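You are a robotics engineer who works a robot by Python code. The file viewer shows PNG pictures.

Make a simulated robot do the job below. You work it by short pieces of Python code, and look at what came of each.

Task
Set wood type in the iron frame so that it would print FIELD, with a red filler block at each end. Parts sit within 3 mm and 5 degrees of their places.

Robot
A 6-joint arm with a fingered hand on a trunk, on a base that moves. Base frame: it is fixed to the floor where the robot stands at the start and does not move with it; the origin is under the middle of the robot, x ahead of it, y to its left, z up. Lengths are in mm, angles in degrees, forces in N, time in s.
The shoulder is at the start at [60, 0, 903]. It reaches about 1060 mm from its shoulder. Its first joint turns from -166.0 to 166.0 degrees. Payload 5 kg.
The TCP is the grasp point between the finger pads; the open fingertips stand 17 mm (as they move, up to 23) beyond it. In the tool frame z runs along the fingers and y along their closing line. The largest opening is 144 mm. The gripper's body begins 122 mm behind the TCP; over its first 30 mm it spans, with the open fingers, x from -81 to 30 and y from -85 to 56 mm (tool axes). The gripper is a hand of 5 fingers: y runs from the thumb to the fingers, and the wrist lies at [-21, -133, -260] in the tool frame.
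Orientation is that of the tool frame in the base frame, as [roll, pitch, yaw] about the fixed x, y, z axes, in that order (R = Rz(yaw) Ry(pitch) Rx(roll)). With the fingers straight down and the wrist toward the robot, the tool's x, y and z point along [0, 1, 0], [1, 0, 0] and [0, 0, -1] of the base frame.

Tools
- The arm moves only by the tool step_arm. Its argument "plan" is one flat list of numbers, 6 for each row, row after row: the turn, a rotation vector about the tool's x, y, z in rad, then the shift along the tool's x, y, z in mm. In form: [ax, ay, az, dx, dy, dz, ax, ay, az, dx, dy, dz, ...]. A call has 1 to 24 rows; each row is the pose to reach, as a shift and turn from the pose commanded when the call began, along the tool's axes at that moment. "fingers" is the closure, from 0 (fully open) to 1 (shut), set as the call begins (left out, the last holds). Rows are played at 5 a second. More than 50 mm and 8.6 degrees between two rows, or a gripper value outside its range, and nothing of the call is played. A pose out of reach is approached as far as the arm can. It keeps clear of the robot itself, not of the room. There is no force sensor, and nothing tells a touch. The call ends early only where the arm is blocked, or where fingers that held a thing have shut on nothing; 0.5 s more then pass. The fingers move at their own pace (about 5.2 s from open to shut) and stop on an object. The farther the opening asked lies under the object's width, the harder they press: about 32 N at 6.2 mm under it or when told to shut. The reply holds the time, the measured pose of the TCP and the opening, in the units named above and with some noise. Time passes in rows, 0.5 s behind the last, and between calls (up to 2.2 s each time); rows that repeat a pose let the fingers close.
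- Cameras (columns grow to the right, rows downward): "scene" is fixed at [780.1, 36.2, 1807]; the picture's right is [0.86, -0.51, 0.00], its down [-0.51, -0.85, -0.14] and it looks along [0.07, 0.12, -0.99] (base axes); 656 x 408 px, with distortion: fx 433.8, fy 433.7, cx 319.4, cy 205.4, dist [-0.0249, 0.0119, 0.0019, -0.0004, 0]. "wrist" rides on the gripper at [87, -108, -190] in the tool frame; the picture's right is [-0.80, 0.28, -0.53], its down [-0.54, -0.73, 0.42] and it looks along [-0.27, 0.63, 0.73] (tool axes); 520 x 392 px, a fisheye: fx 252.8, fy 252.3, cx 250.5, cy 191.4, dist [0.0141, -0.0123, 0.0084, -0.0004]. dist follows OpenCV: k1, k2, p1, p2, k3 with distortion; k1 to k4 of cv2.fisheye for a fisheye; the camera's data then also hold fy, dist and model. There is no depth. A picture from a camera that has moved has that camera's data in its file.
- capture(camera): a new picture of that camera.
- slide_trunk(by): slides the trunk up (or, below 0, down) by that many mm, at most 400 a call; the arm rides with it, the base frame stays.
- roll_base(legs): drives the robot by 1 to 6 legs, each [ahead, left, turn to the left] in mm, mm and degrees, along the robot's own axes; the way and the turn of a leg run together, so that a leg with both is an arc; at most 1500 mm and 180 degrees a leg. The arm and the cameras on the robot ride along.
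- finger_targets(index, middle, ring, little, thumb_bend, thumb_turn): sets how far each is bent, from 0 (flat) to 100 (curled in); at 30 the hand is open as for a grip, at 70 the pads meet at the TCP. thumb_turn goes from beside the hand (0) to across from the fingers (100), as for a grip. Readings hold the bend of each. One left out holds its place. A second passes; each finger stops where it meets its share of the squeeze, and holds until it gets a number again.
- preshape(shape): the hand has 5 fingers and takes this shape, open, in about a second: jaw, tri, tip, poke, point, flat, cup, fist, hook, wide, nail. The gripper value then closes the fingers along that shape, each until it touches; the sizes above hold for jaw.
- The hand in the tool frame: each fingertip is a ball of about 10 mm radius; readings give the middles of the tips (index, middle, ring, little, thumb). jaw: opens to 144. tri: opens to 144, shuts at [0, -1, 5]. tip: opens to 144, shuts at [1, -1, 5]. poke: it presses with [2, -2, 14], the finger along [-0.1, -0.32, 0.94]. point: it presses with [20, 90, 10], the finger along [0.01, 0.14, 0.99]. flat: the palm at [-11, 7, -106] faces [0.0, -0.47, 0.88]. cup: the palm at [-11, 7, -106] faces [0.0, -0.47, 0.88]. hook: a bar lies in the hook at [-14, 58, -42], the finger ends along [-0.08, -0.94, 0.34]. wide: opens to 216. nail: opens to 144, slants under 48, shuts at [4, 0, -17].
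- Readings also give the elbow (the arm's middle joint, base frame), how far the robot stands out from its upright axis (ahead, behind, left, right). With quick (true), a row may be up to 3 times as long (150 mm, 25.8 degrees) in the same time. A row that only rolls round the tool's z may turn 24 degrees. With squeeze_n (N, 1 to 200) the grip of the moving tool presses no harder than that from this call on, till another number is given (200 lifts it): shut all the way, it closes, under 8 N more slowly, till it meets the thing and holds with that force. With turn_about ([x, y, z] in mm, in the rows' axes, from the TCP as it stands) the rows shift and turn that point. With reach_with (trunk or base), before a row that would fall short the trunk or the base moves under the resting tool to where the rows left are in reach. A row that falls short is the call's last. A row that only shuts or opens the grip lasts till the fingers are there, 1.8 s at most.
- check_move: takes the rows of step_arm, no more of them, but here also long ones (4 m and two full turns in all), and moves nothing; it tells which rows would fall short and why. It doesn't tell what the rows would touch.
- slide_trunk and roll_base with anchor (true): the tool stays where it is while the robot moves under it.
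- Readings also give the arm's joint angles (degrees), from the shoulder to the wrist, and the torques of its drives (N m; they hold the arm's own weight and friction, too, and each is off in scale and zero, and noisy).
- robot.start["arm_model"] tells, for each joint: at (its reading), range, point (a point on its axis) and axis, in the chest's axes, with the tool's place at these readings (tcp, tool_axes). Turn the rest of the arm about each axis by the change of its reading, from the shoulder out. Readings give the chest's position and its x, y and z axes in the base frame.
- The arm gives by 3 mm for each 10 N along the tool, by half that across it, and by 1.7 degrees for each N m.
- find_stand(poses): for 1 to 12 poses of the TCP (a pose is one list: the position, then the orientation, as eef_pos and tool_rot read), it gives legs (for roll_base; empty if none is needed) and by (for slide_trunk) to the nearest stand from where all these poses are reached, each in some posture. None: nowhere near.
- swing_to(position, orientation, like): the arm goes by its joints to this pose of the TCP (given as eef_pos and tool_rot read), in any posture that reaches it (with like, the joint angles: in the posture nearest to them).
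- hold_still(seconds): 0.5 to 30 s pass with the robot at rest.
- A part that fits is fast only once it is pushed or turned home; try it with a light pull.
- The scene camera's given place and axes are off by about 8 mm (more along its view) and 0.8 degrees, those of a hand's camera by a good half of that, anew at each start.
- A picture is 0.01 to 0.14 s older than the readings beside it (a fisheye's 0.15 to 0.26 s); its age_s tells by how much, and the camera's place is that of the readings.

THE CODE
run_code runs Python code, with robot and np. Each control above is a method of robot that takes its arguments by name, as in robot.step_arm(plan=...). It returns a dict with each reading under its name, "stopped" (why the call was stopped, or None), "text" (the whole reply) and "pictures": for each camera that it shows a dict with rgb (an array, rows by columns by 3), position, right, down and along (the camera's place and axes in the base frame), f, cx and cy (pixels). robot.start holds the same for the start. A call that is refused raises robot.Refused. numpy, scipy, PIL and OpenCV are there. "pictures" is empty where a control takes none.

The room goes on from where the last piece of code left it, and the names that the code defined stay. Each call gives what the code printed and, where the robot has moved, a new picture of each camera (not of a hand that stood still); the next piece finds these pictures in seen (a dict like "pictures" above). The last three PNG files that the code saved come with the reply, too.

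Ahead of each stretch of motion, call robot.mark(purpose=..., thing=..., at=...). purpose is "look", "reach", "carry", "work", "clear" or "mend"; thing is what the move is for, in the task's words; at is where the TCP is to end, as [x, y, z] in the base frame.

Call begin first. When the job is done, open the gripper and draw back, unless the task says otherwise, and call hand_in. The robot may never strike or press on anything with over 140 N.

Request:
begin()

```text
The code runs in /workdir/runs/start0.
time: 0.0
eef_pos: [382.9, -379.6, 990.7]
tool_rot: [180.0, 0.0, 90.0]
opening: 143.7
shape: jaw
bend: [30.0, 30.0, 30.0, 30.0, 30.0, 97.0]
fingertips: [[9.4, 81.6, 4.8], [-15.9, 82.0, 6.8], [-39.1, 83.2, 0.3], [-61.0, 80.1, -26.3], [0.7, -83.4, 3.3]]
joint angles: [64.7, -1.4, 0.0, 97.7, 11.6, 82.9, -96.9]
joint torques: [-1.32, -21.59, -1.44, -16.94, 2.35, 0.33, -0.02]
elbow: [71.0, -27.1, 1255.6]
trunk travel left (down, up): [-312.0, 278.0]
robot x, y, heading: [-0.2, 1.4, -0.2]
stands out: [490.0, 319.0, 319.0, 468.0]
chest position: [-0.7, -0.7, 902.6]
chest axes: [[1.0, 0.0, -0.0002], [0.0, 1.0, 0.0005], [0.0002, -0.0005, 1.0]]
at 0 s; pictures: scene, wrist
```

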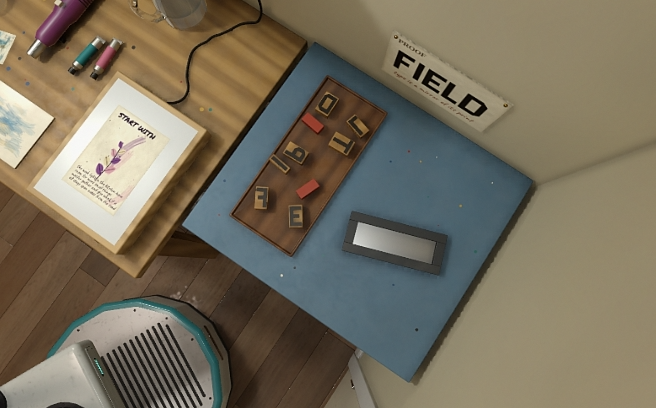

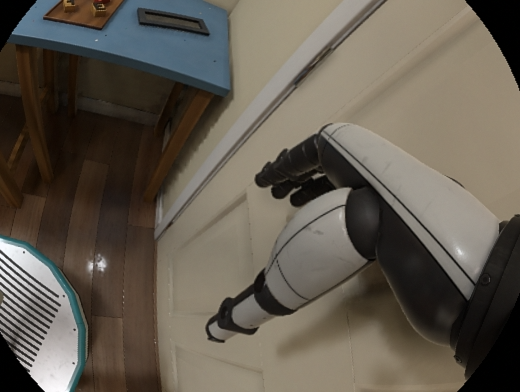

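```python
import cv2
from PIL import Image
s=robot.start
print(s.keys())
for k,v in s.items():
    if k not in('pictures','text'): print(k,v)
for c,p in s['pictures'].items():
    print(c,{k:v for k,v in p.items() if k!='rgb'})
im=s['pictures']['scene']['rgb']
def crop(im,x0,y0,x1,y1,sc,name):
    c=cv2.resize(im[y0:y1,x0:x1],None,fx=sc,fy=sc,interpolation=cv2.INTER_CUBIC)
    Image.fromarray(c).save(name)
crop(im,220,65,400,265,6,'a.png')
crop(im,330,190,470,290,7,'b.png')
```

```text
dict_keys(['stopped', 'text', 'time', 'eef_pos', 'tool_rot', 'opening', 'shape', 'bend', 'fingertips', 'joint angles', 'joint torques', 'elbow', 'trunk travel left (down, up)', 'robot x, y, heading', 'stands out', 'chest position', 'chest axes', 'pictures', 'arm_model'])
stopped None
time 0.0
eef_pos [382.9, -379.6, 990.7]
tool_rot [180.0, 0.0, 90.0]
opening 143.7
shape jaw
bend [30.0, 30.0, 30.0, 30.0, 30.0, 97.0]
fingertips [[9.4, 81.6, 4.8], [-15.9, 82.0, 6.8], [-39.1, 83.2, 0.3], [-61.0, 80.1, -26.3], [0.7, -83.4, 3.3]]
joint angles [64.7, -1.4, 0.0, 97.7, 11.6, 82.9, -96.9]
joint torques [-1.32, -21.59, -1.44, -16.94, 2.35, 0.33, -0.02]
elbow [71.0, -27.1, 1255.6]
trunk travel left (down, up) [-312.0, 278.0]
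robot x, y, heading [-0.2, 1.4, -0.2]
stands out [490.0, 319.0, 319.0, 468.0]
chest position [-0.7, -0.7, 902.6]
chest axes [[1.0, 0.0, -0.0002], [0.0, 1.0, 0.0005], [0.0002, -0.0005, 1.0]]
arm_model {'at': [64.7, -1.42, 0.0, 97.66, 11.55, 82.92, -96.9], 'range': [[-164.0, 164.0], [-84.0, 118.0], [0.0, 0.0], [2.0, 147.0], [-164.0, 164.0], [-164.0, 164.0], [-172.0, 172.0]], 'point': [[59.9, 0.4, -171.4], [59.8, 0.5, 0.3], [58.7, 2.9, 106.3], [72.7, -26.8, 354.9], [130.3, -148.6, 379.6], [248.8, -399.4, 349.4], [291.0, -399.4, 293.5]], 'axis': [[0.0002, -0.0005, -1.0], [0.9041, 0.4273, 0.0], [0.0, 0.0, 0.0], [0.9041, 0.4273, 0.0], [0.4248, -0.8988, -0.1082], [0.9875, -0.104, 0.1182], [0.602, -0.0005, -0.7985]], 'slides': [False, False, False, False, False, False, False], 'tcp': [382.2, -378.2, 89.2], 'tool_axes': [[0.0, 1.0, -0.0005], [1.0, 0.0, 0.0003], [0.0003, -0.0005, -1.0]]}
scene {'position': array([ 780.1,   36.2, 1807. ]), 'right': array([ 0.8597, -0.5108,  0.    ]), 'down': array([-0.506 , -0.8516, -0.1367]), 'along': array([ 0.0698,  0.1175, -0.9906]), 'f': 433.8, 'cx': 319.4, 'cy': 205.4, 'fy': 433.7, 'dist': array([-0.0249,  0.0119,  0.0019, -0.0004,  0.    ]), 'model': 'radial', 'age_s': 0.089}
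wrist {'position': array([ 274.4, -291.5, 1180.7]), 'right': array([ 0.284 , -0.7966,  0.5336]), 'down': array([-0.7251, -0.5426, -0.424 ]), 'along': array([ 0.6274, -0.2666, -0.7317]), 'f': 252.8, 'cx': 250.5, 'cy': 191.4, 'fy': 252.3, 'dist': array([ 0.0141, -0.0123,  0.0084, -0.0004]), 'model': 'fisheye', 'age_s': 0.222}
at 0 s; pictures: a.png, b.png
```

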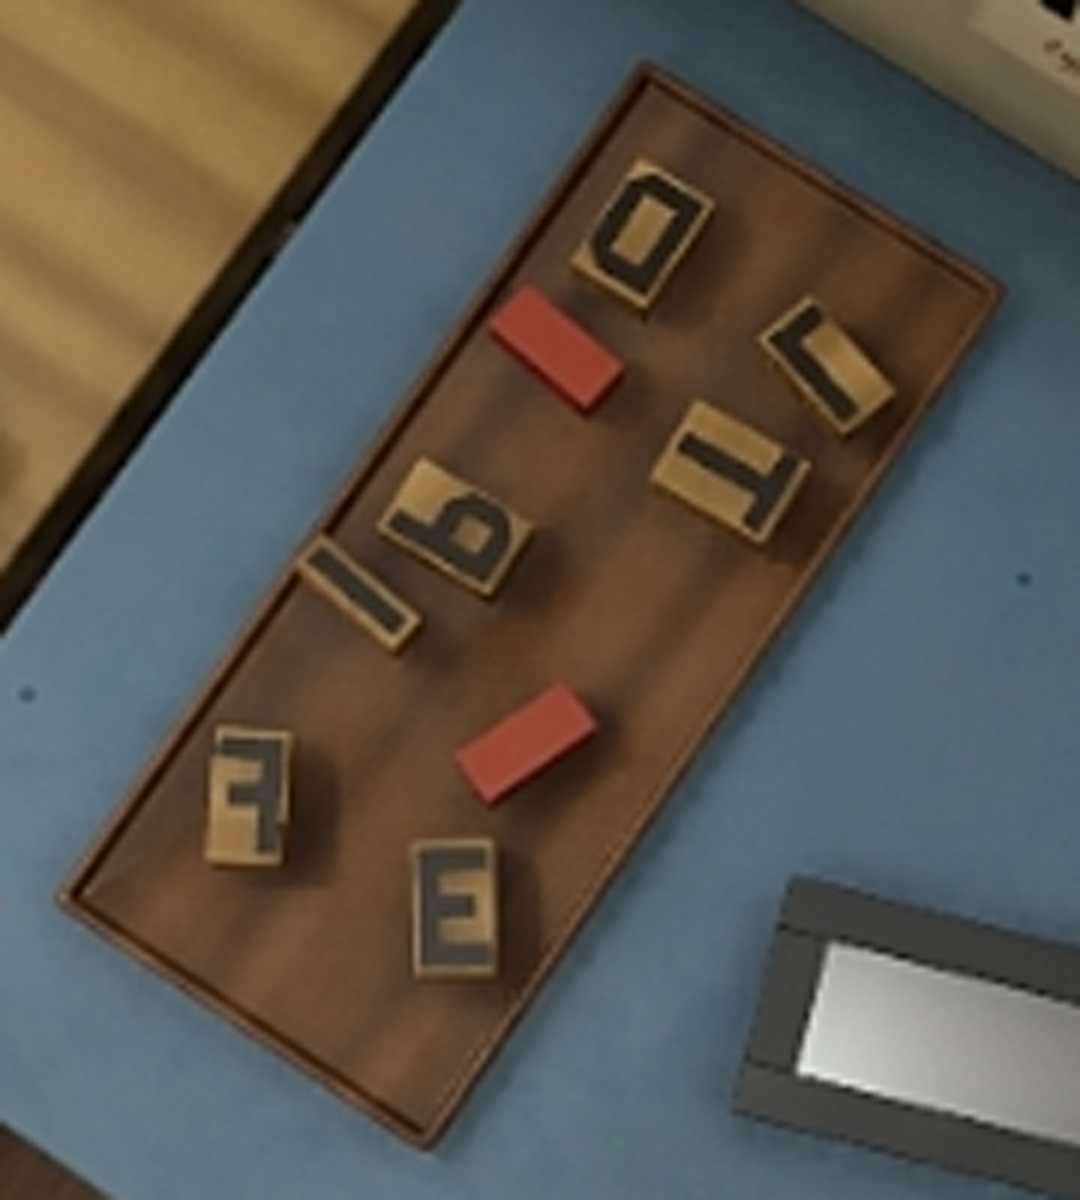

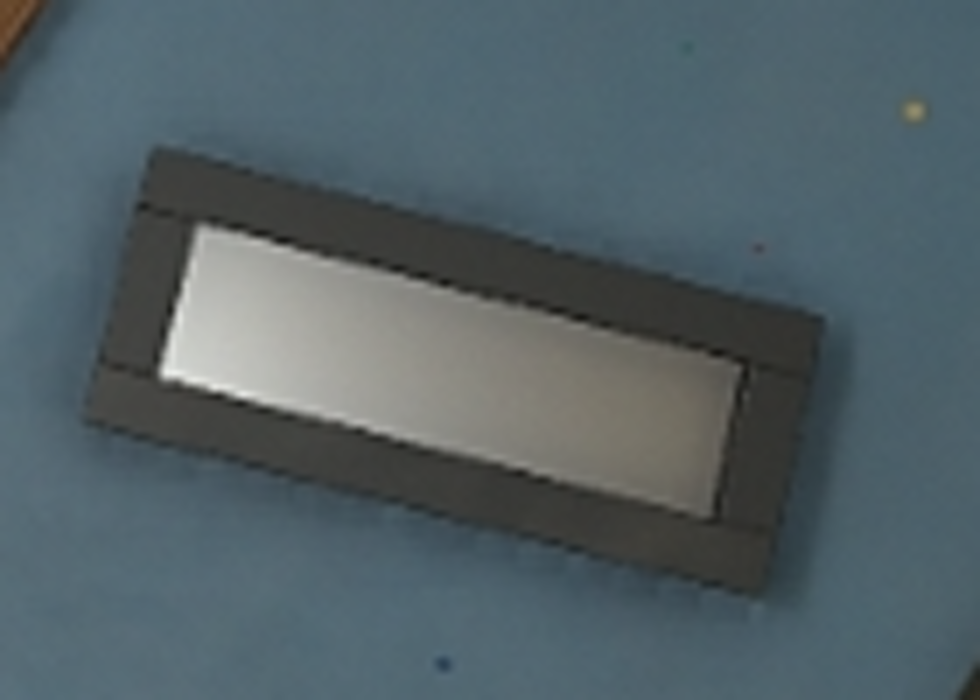

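```python
from scipy.spatial.transform import Rotation as Rot
def cap(cam,n=1):
    ims=[];ps=[]
    for i in range(n):
        r=robot.capture(camera=cam); p=r['pictures'][cam]; ims.append(p['rgb'].astype(np.float32)); ps.append(p)
    q=dict(ps[-1]); q['f32']=np.mean(ims,0); q['rgb']=np.clip(q['f32']+.5,0,255).astype(np.uint8)
    for k in('position','right','down','along'): q[k]=np.mean([p[k] for p in ps],0)
    q['reply']=r
    return q
def camR(p): return np.array([p['right'],p['down'],p['along']]).T
def rays(p,uv):
    uv=np.array(uv,float).reshape(-1,1,2)
    K=np.array([[p['f'],0,p['cx']],[0,p['fy'],p['cy']],[0,0,1]])
    if p['model']=='fisheye': n=cv2.fisheye.undistortPoints(uv,K,np.array(p['dist']))
    else: n=cv2.undistortPoints(uv,K,np.array(p['dist']))
    n=n.reshape(-1,2); d=np.c_[n,np.ones(len(n))]@camR(p).T
    return d/np.linalg.norm(d,axis=1,keepdims=True)
def onz(p,uv,z):
    d=rays(p,uv); o=np.array(p['position']); t=(z-o[2])/d[:,2]
    return o+d*t[:,None]
def proj(p,X):
    X=np.array(X,float).reshape(-1,3); c=(X-p['position'])@camR(p)
    if p['model']=='fisheye':
        r=np.hypot(c[:,0],c[:,1])+1e-9; th=np.arctan2(r,c[:,2]); k=p['dist']
        td=th*(1+k[0]*th**2+k[1]*th**4+k[2]*th**6+k[3]*th**8)
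        return np.c_[p['f']*td*c[:,0]/r+p['cx'],p['fy']*td*c[:,1]/r+p['cy']]
    x=c[:,0]/c[:,2];y=c[:,1]/c[:,2];r2=x*x+y*y;k1,k2,p1,p2,k3=p['dist']
    f=1+k1*r2+k2*r2**2+k3*r2**3
    return np.c_[p['f']*(x*f+2*p1*x*y+p2*(r2+2*x*x))+p['cx'],p['fy']*(y*f+p1*(r2+2*y*y)+2*p2*x*y)+p['cy']]
def tri(obs):
    A=np.zeros((3,3));b=np.zeros(3)
    for p,uv in obs:
        d=rays(p,[uv])[0];M=np.eye(3)-np.outer(d,d);A+=M;b+=M@p['position']
    X=np.linalg.solve(A,b)
    return X,[np.round(proj(p,X)[0]-uv,2) for p,uv in obs]
S0=cap('scene',8);W0=cap('wrist',8)
print(S0['reply']['text'])
crop(W0['rgb'],0,0,250,110,6,'a.png')
crop(S0['rgb'],220,65,400,265,6,'b.png')
crop(S0['rgb'],0,0,656,408,2,'c.png')
```

```text
taken
at 0 s; pictures: a.png, b.png, c.png
```

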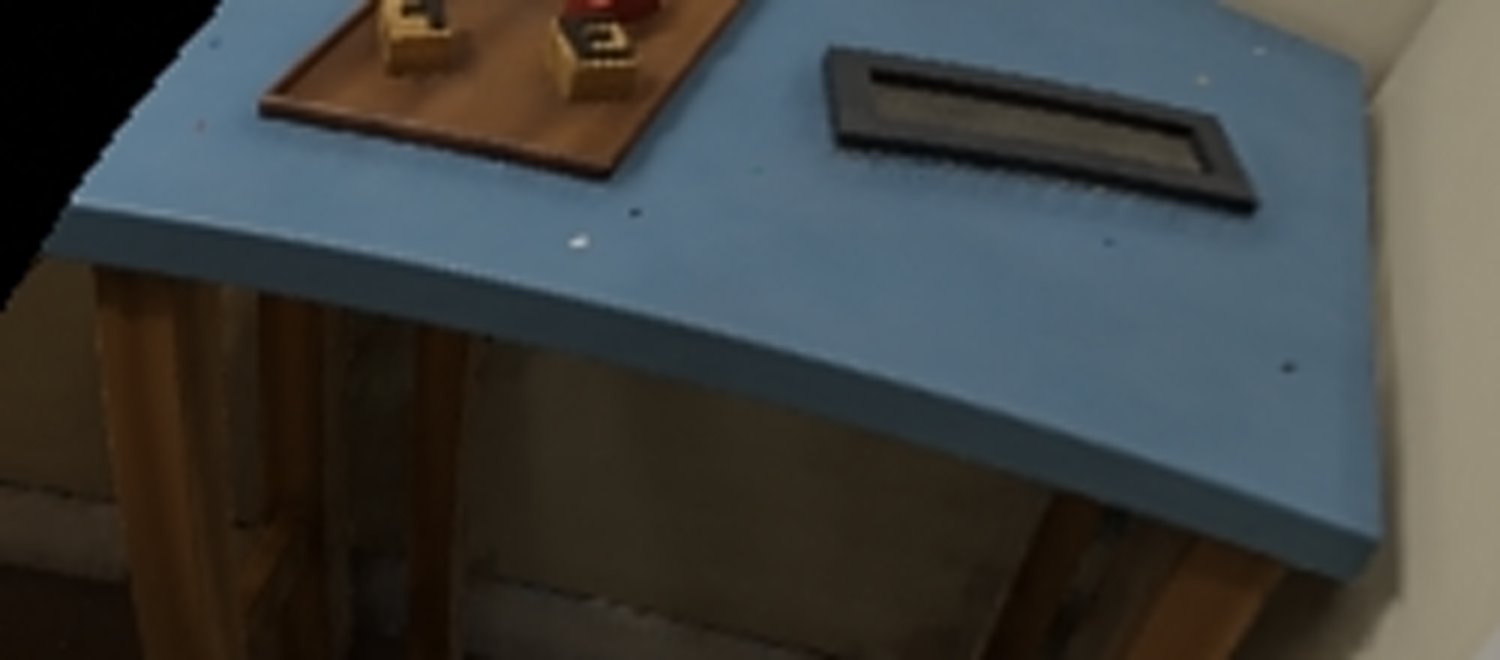

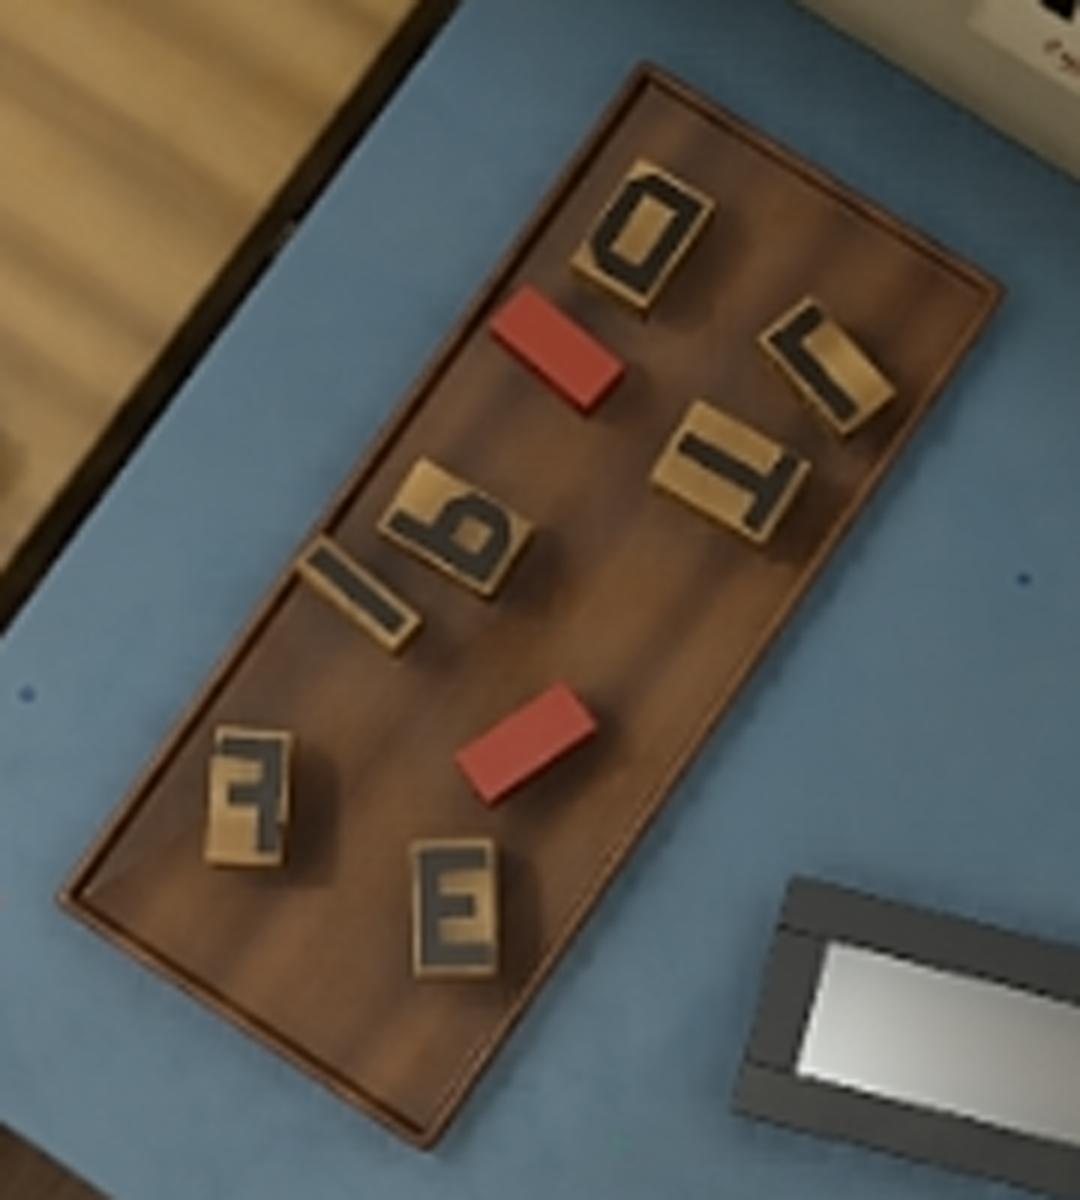

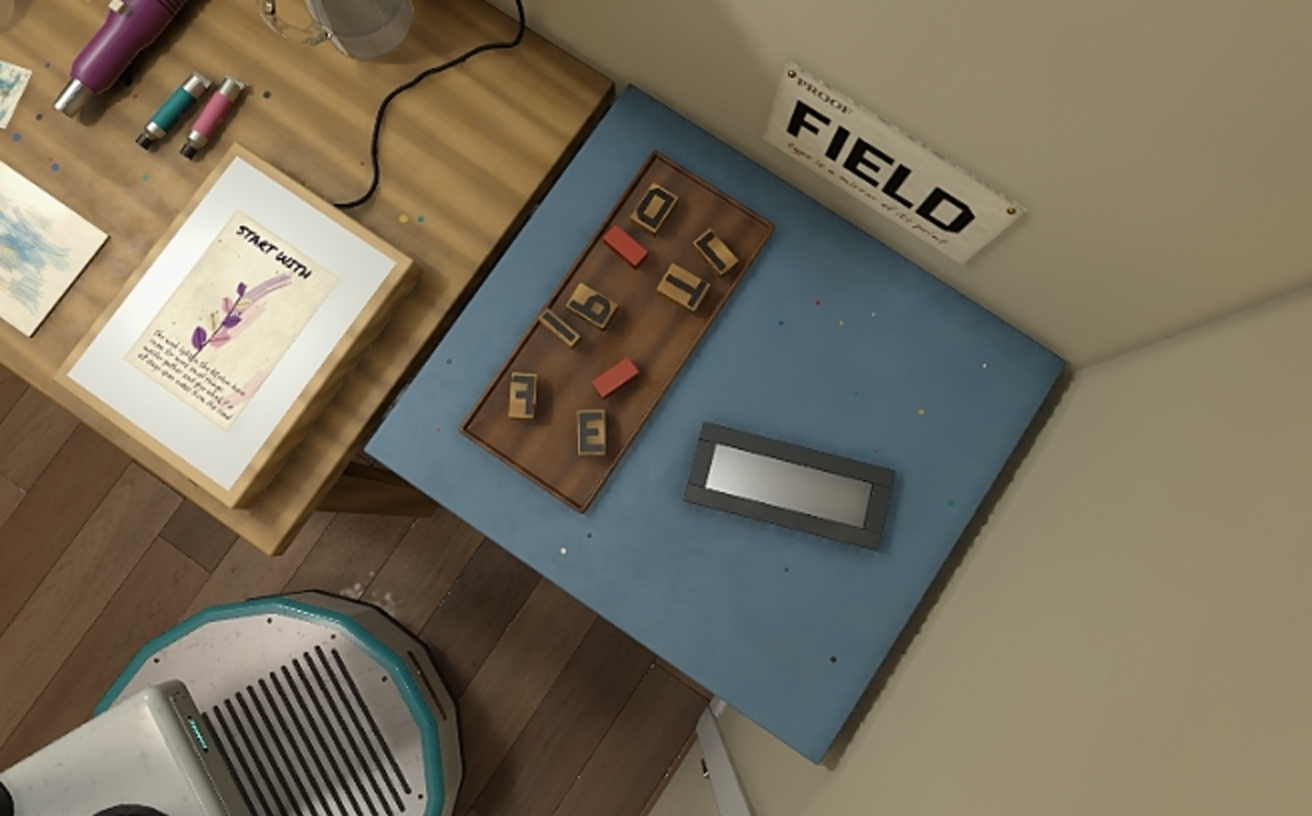

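```python
def U(X,Y,x0,y0,sc): return np.array([x0+(X+.5)/sc-.5,y0+(Y+.5)/sc-.5])
pairs={'white':((563,551),(578,241)),'dk1':((589,536),(635,212)),'dk2':((833,659),(1288,367)),'bl':((787,570),(1108,242)),'yel':((921,412),(1203,79)),'wh2':((984,366),(1259,50)),'red':((438,430),(200,125)),'corner':((820,764),(1378,541)),
'fr_tl':((704,422),(828,46)),'fr_tr':((895,471),(1217,112)),'fr_br':((878,550),(1258,200)),'fr_bl':((683,499),(838,135)),'tray1':((583,513),(610,170)),'tray2':((459,431),(259,102))}
for k,(a,b) in pairs.items():
    print(k,*tri([(S0,U(*a,0,0,2)),(W0,U(*b,0,0,6))]))
```

```text
white [695.4475425   60.68017562 824.17209377] [array([0.03, 0.03]), array([-0.02, -0.02])]
dk1 [728.61586609  60.48710571 824.53150122] [array([-0.13, -0.04]), array([0.14, 0.01])]
dk2 [ 890.90194994 -189.44684744  827.28627727] [array([-1.12, -0.96]), array([1.12, 0.26])]
bl [898.38833839 -82.25737445 825.87380763] [array([-1.11, -0.76]), array([1.04, 0.23])]
yel [1124.7057232   -10.02310044  826.43798032] [array([-1.09, -0.69]), array([0.8, 0.2])]
wh2 [1217.33985811   -2.53549674  826.03058987] [array([-1.06, -0.66]), array([0.73, 0.19])]
red [641.95671847 250.98312757 820.77842259] [array([0.89, 0.21]), array([-0.74, -0.15])]
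corner [ 819.5443589  -274.66086587  824.91404698] [array([-1.66, -1.7 ]), array([1.88, 0.43])]
fr_tl [904.458677   104.60325844 835.78041093] [array([-0.46, -0.21]), array([0.39, 0.08])]
fr_tr [1057.46403559  -49.48293443  842.24453896] [array([-1.27, -0.85]), array([1.  , 0.24])]
fr_br [ 994.14199624 -112.38257757  840.64918642] [array([-1.51, -1.12]), array([1.29, 0.31])]
fr_bl [839.5727427   42.56881601 834.32844224] [array([-0.41, -0.2 ]), array([0.38, 0.08])]
tray1 [736.21474485  85.44645361 830.29915111] [array([0.03, 0.03]), array([-0.01, -0.01])]
tray2 [662.84765297 236.16692234 828.76409   ] [array([0.78, 0.21]), array([-0.64, -0.14])]
at 0 s; pictures: none, as the robot has not moved
```

```python
def topview(p,z,x0,x1,y0,y1,sc,name=None,grid=50,draw=None):
    # rows: x from x1 down to x0 ; cols: y from y1 to y0
    xs=x1-(np.arange(int((x1-x0)*sc))+.5)/sc; ys=y1-(np.arange(int((y1-y0)*sc))+.5)/sc
    X,Y=np.meshgrid(xs,ys,indexing='ij')
    uv=proj(p,np.c_[X.ravel(),Y.ravel(),np.full(X.size,z)]).astype(np.float32).reshape(X.shape+(2,))
    im=cv2.remap(p['rgb'],uv[...,0],uv[...,1],cv2.INTER_CUBIC)
    if grid:
        ov=im.copy()
        for x in range(int(np.ceil(x0/grid)*grid),int(x1),grid):
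            r=int((x1-x)*sc);cv2.line(ov,(0,r),(im.shape[1],r),(255,255,255),1)
        for y in range(int(np.ceil(y0/grid)*grid),int(y1),grid):
            c=int((y1-y)*sc);cv2.line(ov,(c,0),(c,im.shape[0]),(255,255,255),1)
        im=cv2.addWeighted(im,.8,ov,.2,0)
        for x in range(int(np.ceil(x0/grid)*grid),int(x1),grid): cv2.putText(im,str(x),(0,int((x1-x)*sc)-2),0,.45,(255,255,0),1)
        for y in range(int(np.ceil(y0/grid)*grid),int(y1),grid): cv2.putText(im,str(y),(int((y1-y)*sc)+2,12),0,.45,(255,255,0),1)
    if draw:
        for pts,col in draw:
            q=np.array([[(y1-a[1])*sc-.5,(x1-a[0])*sc-.5] for a in pts])
            cv2.polylines(im,[np.round(q*16).astype(np.int32)],True,col,1,cv2.LINE_AA,4)
    if name: Image.fromarray(im).save(name)
    return im
_=topview(S0,848,560,1320,-320,400,1.7,'a.png')
_=topview(S0,848,640,1160,60,380,3,'b.png')
```

```text
at 0 s; pictures: a.png, b.png
```

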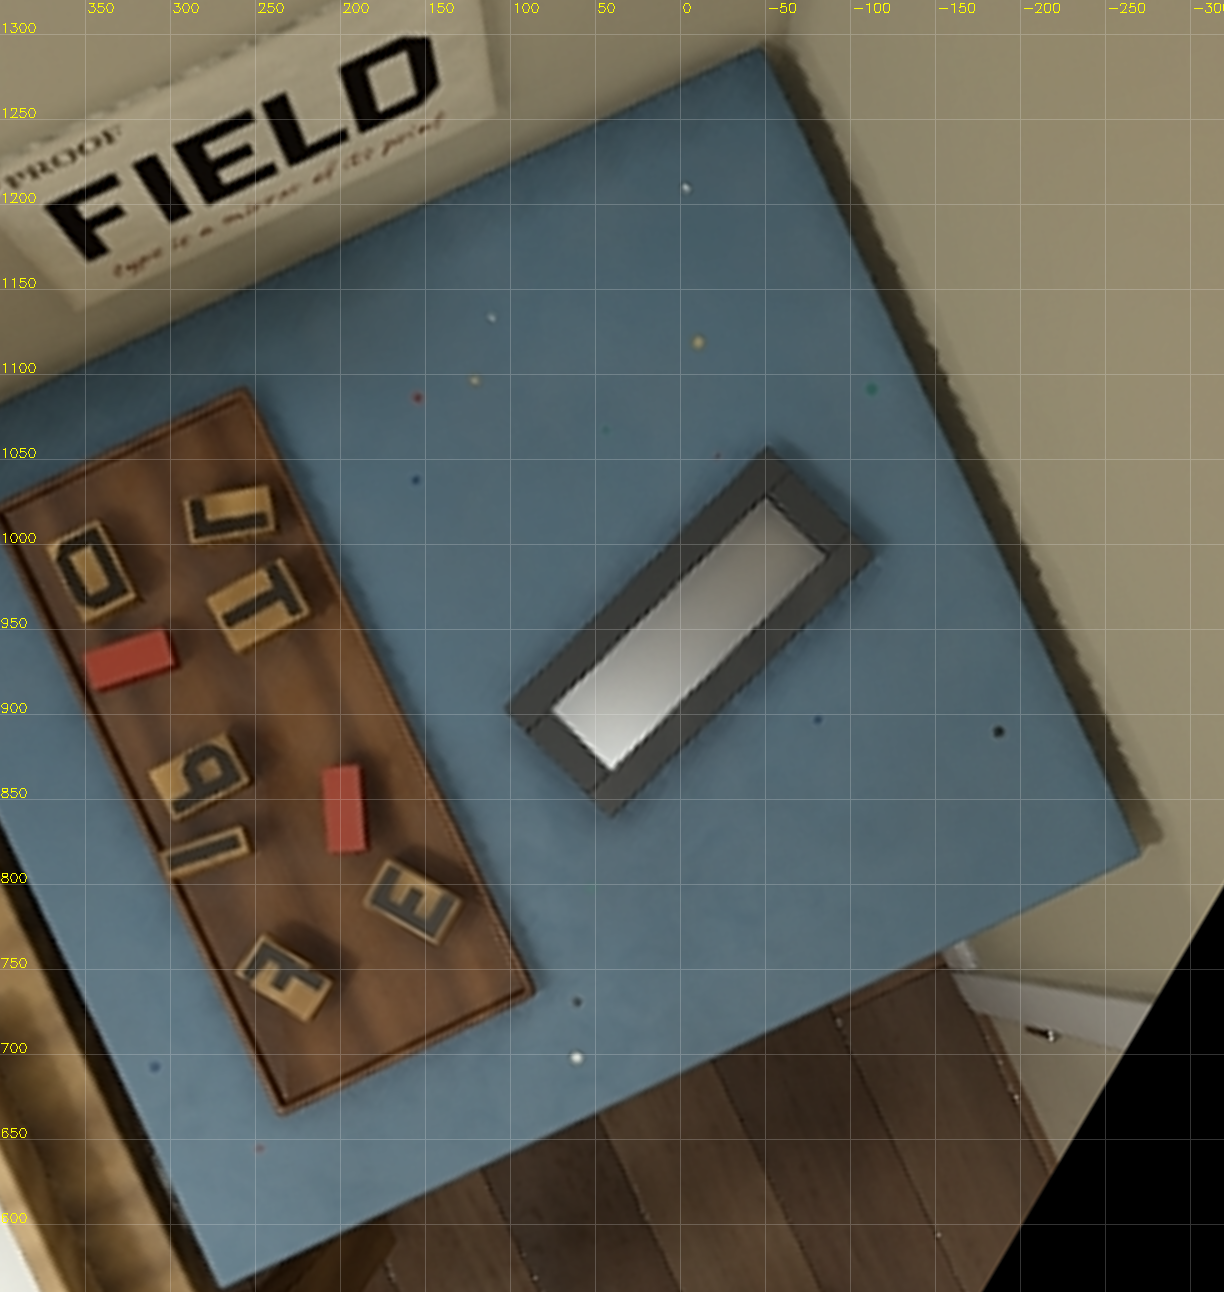

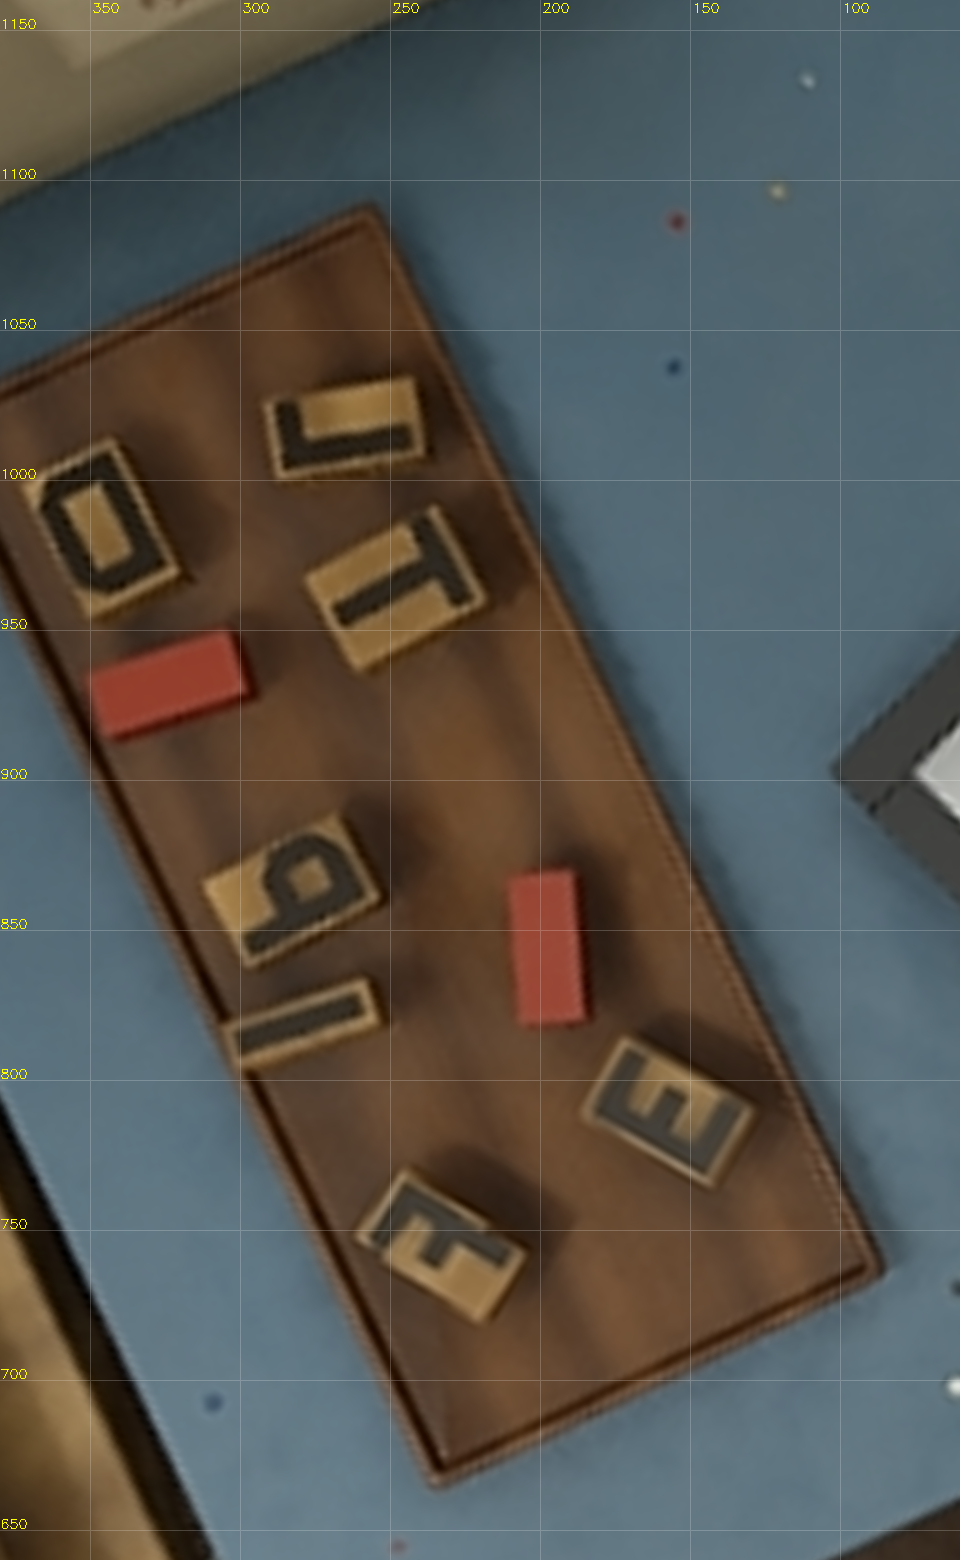

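```python
np.set_printoptions(precision=2,suppress=True,linewidth=160)
a=np.radians(25);UV=np.array([[np.cos(a),np.sin(a)],[-np.sin(a),np.cos(a)]])
for k,uv in {'legL':(50,181),'legR':(148,200),'woodleg':(16,205),'doorfoot':(158,238)}.items():
    P=onz(W0,[uv],0)[0];print(k,P,UV@P[:2])
for k,uv in {'c1':(364,451),'c2':(820,764),'c3':(1066,361),'c4':(629,85),'wood':(275,555),'woodback':(613,80)}.items():
    P=onz(S0,[U(*uv,0,0,2)],825)[0];print(k,P,UV@P[:2])
crop(W0['rgb'],0,0,520,392,2.5,'a.png')
AM=s['arm_model'];q0=np.array(AM['at']);AP=np.array(AM['point']);AX=np.array(AM['axis']);RG=np.array(AM['range'])
def fk(q):
    R=np.eye(3);t=np.zeros(3);pts=[];axs=[]
    for i in range(7):
        pts.append(R@AP[i]+t);axs.append(R@AX[i])
        if i==2: continue
        Ri=Rot.from_rotvec(AX[i]/np.linalg.norm(AX[i])*np.radians(q[i]-q0[i])).as_matrix()
        t=R@(AP[i]-Ri@AP[i])+t;R=R@Ri
    return R@np.array(AM['tcp'])+t,R@np.array(AM['tool_axes']).T,np.array(pts),np.array(axs)
def ik(P,Rt,q):
    q=np.array(q,float);idx=[0,1,3,4,5,6]
    for it in range(40):
        p,R,pts,axs=fk(q)
        e=np.r_[P-p,300*Rot.from_matrix(Rt@R.T).as_rotvec()]
        if np.linalg.norm(e)<.1:break
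        J=np.array([np.r_[np.cross(axs[i],p-pts[i]),300*axs[i]] for i in idx]).T
        d=np.linalg.solve(J.T@J+25*np.eye(6),J.T@e);d*=min(1,.3/np.abs(d).max())
        q[idx]+=np.degrees(d)
    return q,np.linalg.norm(e)
def Rh(h,tilt=0):
    return Rot.from_euler('xyz',[180,0,90+h],degrees=True).as_matrix()@Rot.from_euler('y',tilt,degrees=True).as_matrix()
print(Rh(0)); print(fk([0,0,0,0,0,0,0]))
```

```text
legL [633.71 242.45   0.  ] [676.8  -48.09]
legR [ 854.83 -224.74    0.  ] [ 679.76 -564.96]
woodleg [434.04 304.48   0.  ] [522.05  92.52]
doorfoot [ 709.04 -365.88    0.  ] [ 487.98 -631.26]
c1 [556.86 273.61 825.  ] [620.32  12.64]
c2 [ 820.73 -279.5   825.  ] [ 625.71 -600.17]
c3 [1304.85  -48.97  825.  ] [1161.9  -595.83]
c4 [1042.61  502.34  825.  ] [1157.23   14.65]
wood [415.35 221.75 825.  ] [470.15  25.44]
woodback [1029.26  517.86  825.  ] [1151.68   34.36]
[[ 0.  1.  0.]
 [ 1. -0. -0.]
 [ 0.  0. -1.]]
(array([ 109.88,   22.27, 1052.38]), array([[ 0. , -0.8,  0.6],
       [ 1. ,  0. ,  0. ],
       [-0. ,  0.6,  0.8]]), array([[  59.9 ,    0.4 , -171.4 ],
       [  59.82,    0.43,    0.3 ],
       [  59.85,    0.51,  106.33],
       [  98.92,    0.59,  354.03],
       [  59.76,    0.69,  485.29],
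       [  59.72,    0.79,  764.32],
       [  59.75,    0.86,  834.36]]), array([[ 0.  , -0.  , -1.  ],
       [ 0.  ,  1.  , -0.  ],
       [ 0.  ,  0.  ,  0.  ],
       [ 0.  ,  1.  , -0.  ],
       [-0.  ,  0.  ,  1.  ],
       [ 0.  ,  0.87,  0.5 ],
       [-0.  ,  0.  ,  1.  ]]))
at 0 s; pictures: a.png
```

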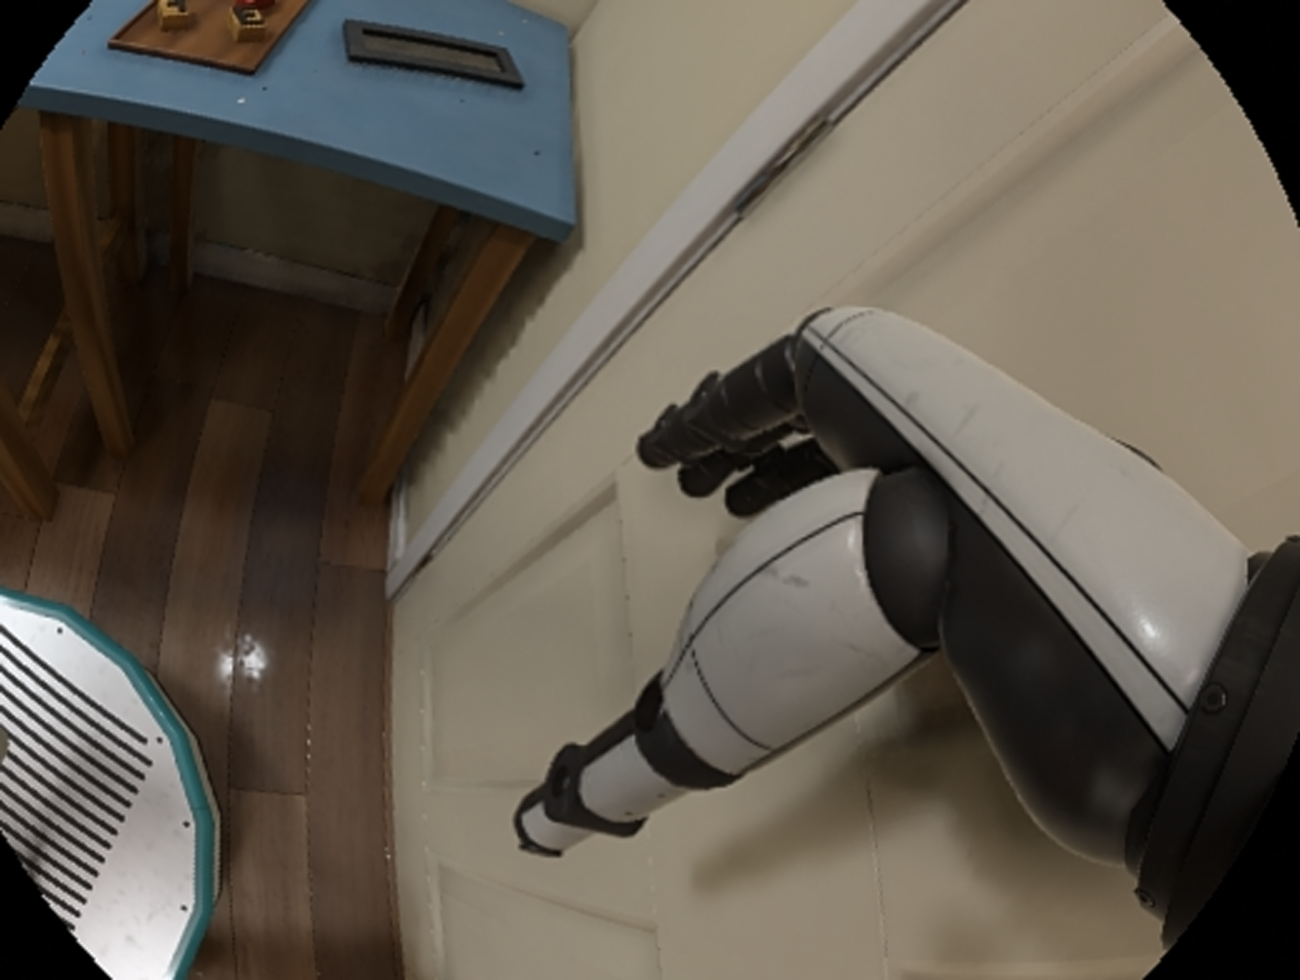

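```python
FC=np.array([949,-5.]);ax_r=np.array([.7071,-.7071])
jobs=[('f1',(844,197),4,80,-10),('F',(745,233),56,54,-10),('I',(818,279),108,32,-10),('E',(789,157),-122,9,0),('L',(1017,265),-80,-20,15),('f2',(932,323),109,-80,0),('D',(984,345),28,-52,0)]
print(Rh(45,-10)@np.array([-21,-133,-260]),Rh(45,10)@np.array([-21,-133,-260]))
def sim(bu,bv,bh,cz,verbose=True,sg=-1):
    B=UV.T@np.array([bu,bv]);Rb=Rot.from_euler('z',bh,degrees=True).as_matrix();C=np.r_[B,cz]
    q=q0.copy();P=np.array(AM['tcp']);cur=(Rb@P+C,bh,0)
    for n,xy,h,sl,t in jobs:
        t=t*sg
        for nm,tg in((n+' pick',(np.r_[xy,848],h,t)),(n+' place',(np.r_[FC+sl*ax_r,848],45,t))):
            emax=0;dq=0;qs=[]
            for f in np.linspace(0,1,21)[1:]:
                Pp=cur[0]*(1-f)+tg[0]*f;R=Rh(cur[1]*(1-f)+tg[1]*f,cur[2]*(1-f)+tg[2]*f)
                qn,e=ik(Rb.T@(Pp-C),Rb.T@R,q);emax=max(emax,e);dq=max(dq,np.abs(qn-q).max());q=qn;qs.append(q)
            cur=tg;pts=fk(q)[2]@Rb.T+C;qs=np.array(qs)
            ok=np.all((qs>=RG[:,0])&(qs<=RG[:,1]))
            cam=Pp+R@np.array([87,-108,-190])
            print(f'{nm:9s}',np.round(q),ok,round(emax,1),round(dq),'wrist',np.round(UV@pts[5,:2]),'cam',np.round(UV@cam[:2]),'elb',np.round(np.r_[UV@pts[3,:2],pts[3,2]]))
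for cz in(903,1100):
    print(cz);sim(320,-235,25,cz)
```

```text
[-111.35  -76.74  259.7 ] [ -47.5  -140.59  252.4 ]
903
f1 pick   [ -8. -16.   0. 133. -29.  31.  40.] True 0.0 10 wrist [ 700. -192.] cam [766. -90.] elb [ 321. -242. 1254.]
f1 place  [ 41.  18.   0.  96.  22.  73. -97.] True 0.0 12 wrist [ 783. -589.] cam [ 766. -468.] elb [ 488. -330. 1229.]
F pick    [ -1. -18.   0. 135.  28.  47. -65.] True 0.0 3 wrist [ 694. -229.] cam [ 654. -114.] elb [ 310. -236. 1252.]
F place   [ 40.  14.   0. 101.  23.  71. -96.] True 0.0 3 wrist [ 774. -564.] cam [ 757. -444.] elb [ 475. -314. 1237.]
I pick    [  -0.   17.    0.   97.   13.   89. -120.] True 0.0 2 wrist [ 909. -233.] cam [ 794. -194.] elb [ 518. -234. 1231.]
I place   [ 39.  11.   0. 104.  24.  69. -96.] True 0.0 2 wrist [ 766. -543.] cam [ 749. -423.] elb [ 464. -302. 1242.]
E pick    [-15.  15.   0.  99. -56. 128. 118.] True 0.1 29 wrist [ 882. -101.] cam [ 919. -205.] elb [ 503. -202. 1236.]
E place   [ 34.   2.   0. 114.  26.  56. -93.] True 0.1 26 wrist [ 743. -480.] cam [ 730. -369.] elb [ 424. -264. 1255.]
L pick    [ -13.   66.    0.   16. -129.  188.    3.] False 24.0 38 wrist [1103.  -74.] cam [1190. -120.] elb [ 711. -161. 1011.]
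L place   [  25.   -9.    0.  127. -137.  325. -245.] False 0.1 24 wrist [ 710. -388.] cam [ 704. -299.] elb [ 363. -227. 1259.]
f2 pick   [   0.   29.    0.   79. -116.  274. -251.] False 0.0 4 wrist [ 988. -236.] cam [ 883. -199.] elb [ 585. -235. 1194.]
f2 place  [  26.   -9.    0.  125. -127.  310. -238.] False 0.0 4 wrist [ 713. -396.] cam [ 699. -286.] elb [ 368. -228. 1259.]
D pick    [ -11.   17.    0.   95. -180.  324. -156.] False 0.0 5 wrist [ 906. -131.] cam [925. -22.] elb [ 519. -207. 1230.]
D place   [  29.   -5.    0.  122. -126.  308. -240.] False 0.0 5 wrist [ 722. -422.] cam [ 709. -312.] elb [ 386. -238. 1259.]
1100
f1 pick   [ -8.   9.   0. 143.  51. -15. -14.] True 0.1 44 wrist [ 700. -192.] cam [766. -90.] elb [ 473. -222. 1443.]
f1 place  [  41.   33.    0.  104. -111.  -54.   96.] True 0.1 20 wrist [ 783. -588.] cam [ 766. -468.] elb [ 551. -385. 1374.]
F pick    [ -1.   8.   0. 144. -78. -29.  73.] True 0.0 3 wrist [ 694. -229.] cam [ 654. -114.] elb [ 467. -233. 1445.]
F place   [  40.   31.    0.  108. -109.  -52.   93.] True 0.0 3 wrist [ 774. -564.] cam [ 757. -444.] elb [ 544. -372. 1384.]
I pick    [  -0.   33.    0.  105. -115.  -67.   87.] True 0.0 2 wrist [ 909. -233.] cam [ 794. -194.] elb [ 603. -234. 1377.]
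I place   [  39.   29.    0.  112. -108.  -50.   92.] True 0.0 2 wrist [ 766. -543.] cam [ 749. -423.] elb [ 539. -362. 1392.]
E pick    [-15.  31.   0. 107. 197. -94.  16.] False 0.1 57 wrist [ 882. -101.] cam [ 919. -205.] elb [ 586. -179. 1385.]
E place   [  34.   21.    0.  123. -102.  -36.   76.] False 0.1 67 wrist [ 743. -480.] cam [ 730. -369.] elb [ 516. -326. 1416.]
L pick    [ -12.   70.    0.   36.  200. -129.  -20.] False 0.1 85 wrist [1113.  -73.] cam [1190. -120.] elb [ 718. -160. 1182.]
L place   [ 25.  13.   0. 136. -67. -20.  32.] False 0.1 46 wrist [ 710. -388.] cam [ 704. -299.] elb [ 487. -285. 1436.]
f2 pick   [   0.   42.    0.   87. -116.  -66.   86.] True 0.0 5 wrist [ 988. -236.] cam [ 883. -199.] elb [ 646. -235. 1337.]
f2 place  [ 26.  13.   0. 135. -91. -30.  68.] True 0.0 4 wrist [ 713. -396.] cam [ 699. -286.] elb [ 487. -287. 1436.]
D pick    [ -11.   33.    0.  104. -212.  -10.  223.] False 0.1 34 wrist [ 906. -131.] cam [925. -22.] elb [ 599. -191. 1377.]
D place   [ 29.  16.   0. 131. -95. -32.  71.] False 0.1 32 wrist [ 722. -422.] cam [ 709. -312.] elb [ 497. -299. 1430.]
at 0 s; pictures: none, as the robot has not moved
```

```python
for args in((320,-235,25,903),(290,-225,25,903),(300,-230,10,930)):
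    print(args);sim(*args,sg=1)
```

```text
(320, -235, 25, 903)
f1 pick   [-20.  -8.   0. 125. -57.  55.  48.] True 0.0 11 wrist [ 732. -108.] cam [790. -29.] elb [ 372. -237. 1259.]
f1 place  [ 36.   6.   0. 110.  27.  48. -97.] True 0.0 11 wrist [ 752. -504.] cam [ 743. -406.] elb [ 439. -277. 1252.]
F pick    [-17. -24.   0. 139.  -7.  32. -26.] True 0.0 6 wrist [ 647. -152.] cam [620. -58.] elb [ 275. -267. 1242.]
F place   [ 34.   2.   0. 114.  27.  46. -95.] True 0.0 6 wrist [ 743. -479.] cam [ 734. -382.] elb [ 424. -264. 1255.]
I pick    [  -2.    2.    0.  114.   26.   66. -125.] True 0.0 2 wrist [ 819. -222.] cam [ 728. -186.] elb [ 434. -233. 1255.]
I place   [ 32.  -0.   0. 117.  27.  45. -93.] True 0.0 3 wrist [ 735. -459.] cam [ 727. -361.] elb [ 410. -254. 1257.]
E pick    [-15.  15.   0.  99. -56. 128. 118.] True 0.1 25 wrist [ 882. -101.] cam [ 919. -205.] elb [ 503. -202. 1236.]
E place   [ 34.   2.   0. 114.  26.  56. -93.] True 0.1 26 wrist [ 743. -480.] cam [ 730. -369.] elb [ 424. -264. 1255.]
L pick    [-18.  34.   0.  73. -71. 104. 103.] True 0.1 19 wrist [983. -38.] cam [1095.  -94.] elb [ 599. -163. 1175.]
L place   [ 37.   8.   0. 110.  26.  71. -94.] True 0.1 24 wrist [ 756. -515.] cam [ 738. -391.] elb [ 450. -287. 1248.]
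f2 pick   [   0.   29.    0.   78.   14.   86. -121.] True 0.0 3 wrist [ 988. -236.] cam [ 883. -199.] elb [ 585. -235. 1194.]
f2 place  [ 26.  -8.   0. 125.  27.  50. -84.] True 0.0 4 wrist [ 713. -396.] cam [ 699. -286.] elb [ 368. -228. 1259.]
D pick    [-11.  17.   0.  95. -19.  36.   5.] True 0.0 5 wrist [ 906. -131.] cam [925. -22.] elb [ 519. -207. 1230.]
D place   [ 29.  -5.   0. 122.  27.  52. -87.] True 0.0 5 wrist [ 722. -422.] cam [ 709. -312.] elb [ 386. -238. 1259.]
(290, -225, 25, 903)
f1 pick   [-17.  -4.   0. 121. -56.  53.  46.] True 0.0 11 wrist [ 732. -108.] cam [790. -29.] elb [ 366. -220. 1259.]
f1 place  [ 35.  10.   0. 105.  26.  48. -95.] True 0.0 10 wrist [ 752. -504.] cam [ 743. -406.] elb [ 432. -282. 1245.]
F pick    [-14. -19.   0. 135.  -2.  31. -33.] True 0.0 6 wrist [ 647. -152.] cam [620. -58.] elb [ 271. -244. 1250.]
F place   [ 33.   7.   0. 109.  26.  46. -93.] True 0.0 5 wrist [ 743. -479.] cam [ 734. -382.] elb [ 418. -269. 1250.]
I pick    [  -0.    7.    0.  109.   25.   68. -126.] True 0.0 3 wrist [ 819. -222.] cam [ 728. -186.] elb [ 432. -224. 1250.]
I place   [ 31.   4.   0. 112.  26.  45. -91.] True 0.0 3 wrist [ 735. -459.] cam [ 727. -361.] elb [ 406. -258. 1253.]
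E pick    [-13.  19.   0.  93. -59. 129. 114.] True 0.1 25 wrist [ 882. -101.] cam [ 919. -205.] elb [ 497. -190. 1226.]
E place   [ 33.   7.   0. 109.  26.  56. -91.] True 0.1 26 wrist [ 743. -480.] cam [ 730. -369.] elb [ 418. -269. 1250.]
L pick    [-16.  39.   0.  65. -72. 105.  99.] True 0.1 18 wrist [983. -38.] cam [1095.  -94.] elb [ 592. -153. 1154.]
L place   [ 36.  12.   0. 104.  25.  71. -92.] True 0.1 23 wrist [ 756. -515.] cam [ 738. -391.] elb [ 443. -291. 1240.]
f2 pick   [   1.   34.    0.   70.   12.   90. -122.] True 0.0 3 wrist [ 988. -236.] cam [ 883. -199.] elb [ 582. -229. 1173.]
f2 place  [ 25.  -3.   0. 120.  26.  49. -83.] True 0.0 4 wrist [ 713. -396.] cam [ 699. -286.] elb [ 366. -232. 1259.]
D pick    [-10.  22.   0.  89. -17.  38.   2.] True 0.0 5 wrist [ 906. -131.] cam [925. -22.] elb [ 514. -197. 1218.]
D place   [ 28.  -0.   0. 117.  26.  51. -86.] True 0.0 5 wrist [ 722. -422.] cam [ 709. -312.] elb [ 383. -242. 1257.]
(300, -230, 10, 930)
f1 pick   [-35.  -2.   0. 123. -59.  52.  54.] True 0.0 12 wrist [ 732. -108.] cam [790. -29.] elb [ 383. -236. 1285.]
f1 place  [ 18.   9.   0. 110.  30.  43. -96.] True 0.0 12 wrist [ 752. -504.] cam [ 743. -406.] elb [ 436. -296. 1274.]
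F pick    [-33. -18.   0. 138.  -6.  25. -23.] True 0.0 7 wrist [ 647. -152.] cam [620. -58.] elb [ 290. -267. 1279.]
F place   [ 16.   6.   0. 114.  30.  42. -94.] True 0.0 6 wrist [ 743. -479.] cam [ 734. -382.] elb [ 422. -284. 1278.]
I pick    [ -18.    8.    0.  112.   28.   63. -126.] True 0.0 3 wrist [ 819. -222.] cam [ 728. -186.] elb [ 443. -241. 1276.]
I place   [ 14.   3.   0. 117.  30.  40. -92.] True 0.0 3 wrist [ 735. -459.] cam [ 727. -361.] elb [ 410. -274. 1281.]
E pick    [-30.  20.   0.  96. -54. 124. 120.] True 0.1 28 wrist [ 882. -101.] cam [ 919. -205.] elb [ 509. -203. 1250.]
E place   [ 16.   6.   0. 114.  29.  51. -92.] True 0.1 29 wrist [ 743. -480.] cam [ 730. -369.] elb [ 422. -284. 1278.]
L pick    [-33.  40.   0.  68. -70. 103. 104.] True 0.1 21 wrist [983. -38.] cam [1095.  -94.] elb [ 600. -165. 1178.]
L place   [ 19.  11.   0. 109.  29.  66. -93.] True 0.1 27 wrist [ 756. -515.] cam [ 738. -391.] elb [ 447. -306. 1269.]
f2 pick   [ -16.   34.    0.   75.   15.   84. -121.] True 0.0 3 wrist [ 988. -236.] cam [ 883. -199.] elb [ 587. -242. 1202.]
f2 place  [  8.  -4.   0. 125.  30.  44. -83.] True 0.0 4 wrist [ 713. -396.] cam [ 699. -286.] elb [ 371. -250. 1286.]
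D pick    [-27.  22.   0.  92. -19.  34.   8.] True 0.0 5 wrist [ 906. -131.] cam [925. -22.] elb [ 524. -210. 1243.]
D place   [ 11.  -1.   0. 122.  30.  46. -87.] True 0.0 6 wrist [ 722. -422.] cam [ 709. -312.] elb [ 387. -259. 1285.]
at 0 s; pictures: none, as the robot has not moved
```

```python
print(W0['reply'].keys())
CMD={'P':np.array([382.9,-379.6,990.7]),'R':Rh(0)}
def meas(r): return np.array(r['eef_pos']),Rot.from_euler('xyz',r['tool_rot'],degrees=True).as_matrix()
def rows_of(poses):
    out=[]
    for P,R in poses:
        out+=list(Rot.from_matrix(CMD['R'].T@R).as_rotvec())+list(CMD['R'].T@(P-CMD['P']))
    return [float(x) for x in out]
LOG=[]
def show(r):
    for k in('stopped','time','eef_pos','tool_rot','opening','bend','fingertips','joint angles','joint torques','chest position','robot x, y, heading'):
        if k in r: print(k,r[k])
def play(poses,**kw):
    r=robot.step_arm(plan=rows_of(poses),**kw)
    CMD['P'],CMD['R']=np.array(poses[-1][0],float),poses[-1][1]
    LOG.append((dict(CMD),{k:v for k,v in r.items() if k!='pictures'}))
    show(r);P,R=meas(r);print('cmd',CMD['P'],'err',P-CMD['P'],np.degrees(Rot.from_matrix(R@CMD['R'].T).as_rotvec()))
    if r['stopped']: print(r['text'])
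    return r
def ease(n,ramp=.3):
    t=(np.arange(n)+.5)/n;v=np.minimum(1,np.minimum(t,1-t)/ramp);return np.cumsum(v)/v.sum()
def line(P,R,vmax=42,wmax=7.8,nmin=2):
    P=np.array(P,float);rv=Rot.from_matrix(R@CMD['R'].T).as_rotvec();d=np.linalg.norm(P-CMD['P']);an=np.degrees(np.linalg.norm(rv))
    for n in range(nmin,60):
        f=ease(n);m=np.diff(np.r_[0,f]).max()
        if m*d<=vmax and m*an<=wmax:break
    return [(CMD['P']+(P-CMD['P'])*x,Rot.from_rotvec(rv*x).as_matrix()@CMD['R']) for x in f]
tgt=np.array([844-353-30,197+95-30,990.])
ps=line(tgt,Rh(4,-10),vmax=48)
print(len(ps),robot.check_move(plan=rows_of(ps))['text'])
robot.mark(purpose='reach',thing='red filler block',at=[844,197,850])
r=robot.preshape(shape='tip');show(r)
r=play(ps,fingers=0.56)
```

```text
dict_keys(['stopped', 'text', 'taken', 'pictures'])
20 would fall short: row 7, 8, 9, 10, 11, 12, 13, 14, 15, 16, 17, 18, 19, 20 (row 7: the arm would meet the robot's body; short by 7.0 mm and 0.0 degrees; another posture of the arm reaches the last pose; with reach_with the robot looks for a place from which the rows are in reach)
fingertips at the last pose, as now bent (base frame): [[541.0, 276.0, 984.0], [544.0, 252.0, 987.0], [546.0, 230.0, 997.0], [544.0, 213.0, 1027.0], [378.0, 257.0, 988.0]]
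stopped None
time 0.9
eef_pos [382.8, -379.6, 990.9]
tool_rot [180.0, 0.0, 89.9]
opening 140.0
bend [32.0, 90.0, 92.0, 93.0, 31.0, 97.0]
fingertips [[0.5, 75.6, 5.2], [-12.8, -4.9, -60.4], [-35.8, -10.5, -71.4], [-51.7, -11.8, -81.3], [0.7, -83.4, 3.3]]
joint angles [64.7, -1.5, 0.0, 97.7, 11.6, 82.8, -96.8]
joint torques [-1.44, -21.12, -1.44, -16.83, 2.3, 0.3, -0.05]
chest position [-0.8, -0.7, 902.6]
robot x, y, heading [-0.2, 1.4, -0.2]
stopped None
time 2.8
eef_pos [404.1, -202.2, 990.3]
tool_rot [-180.0, 3.3, 91.1]
opening 60.6
bend [52.0, 93.0, 95.0, 96.0, 54.0, 100.0]
fingertips [[0.7, 42.1, 6.2], [-12.7, -4.9, -66.8], [-34.5, -10.7, -79.4], [-51.3, -11.2, -87.4], [-0.3, -43.4, 4.7]]
joint angles [45.1, -25.1, 0.0, 119.0, 8.4, 70.2, -75.1]
joint torques [-1.22, -11.4, -1.36, -17.86, 1.73, -0.95, -0.03]
chest position [-0.9, -0.2, 902.6]
robot x, y, heading [-0.2, 1.4, -0.2]
cmd [461. 262. 990.] err [ -56.9 -464.2    0.3] [ 6.69  0.3  -2.9 ]
at 3 s; pictures: scene, wrist
```

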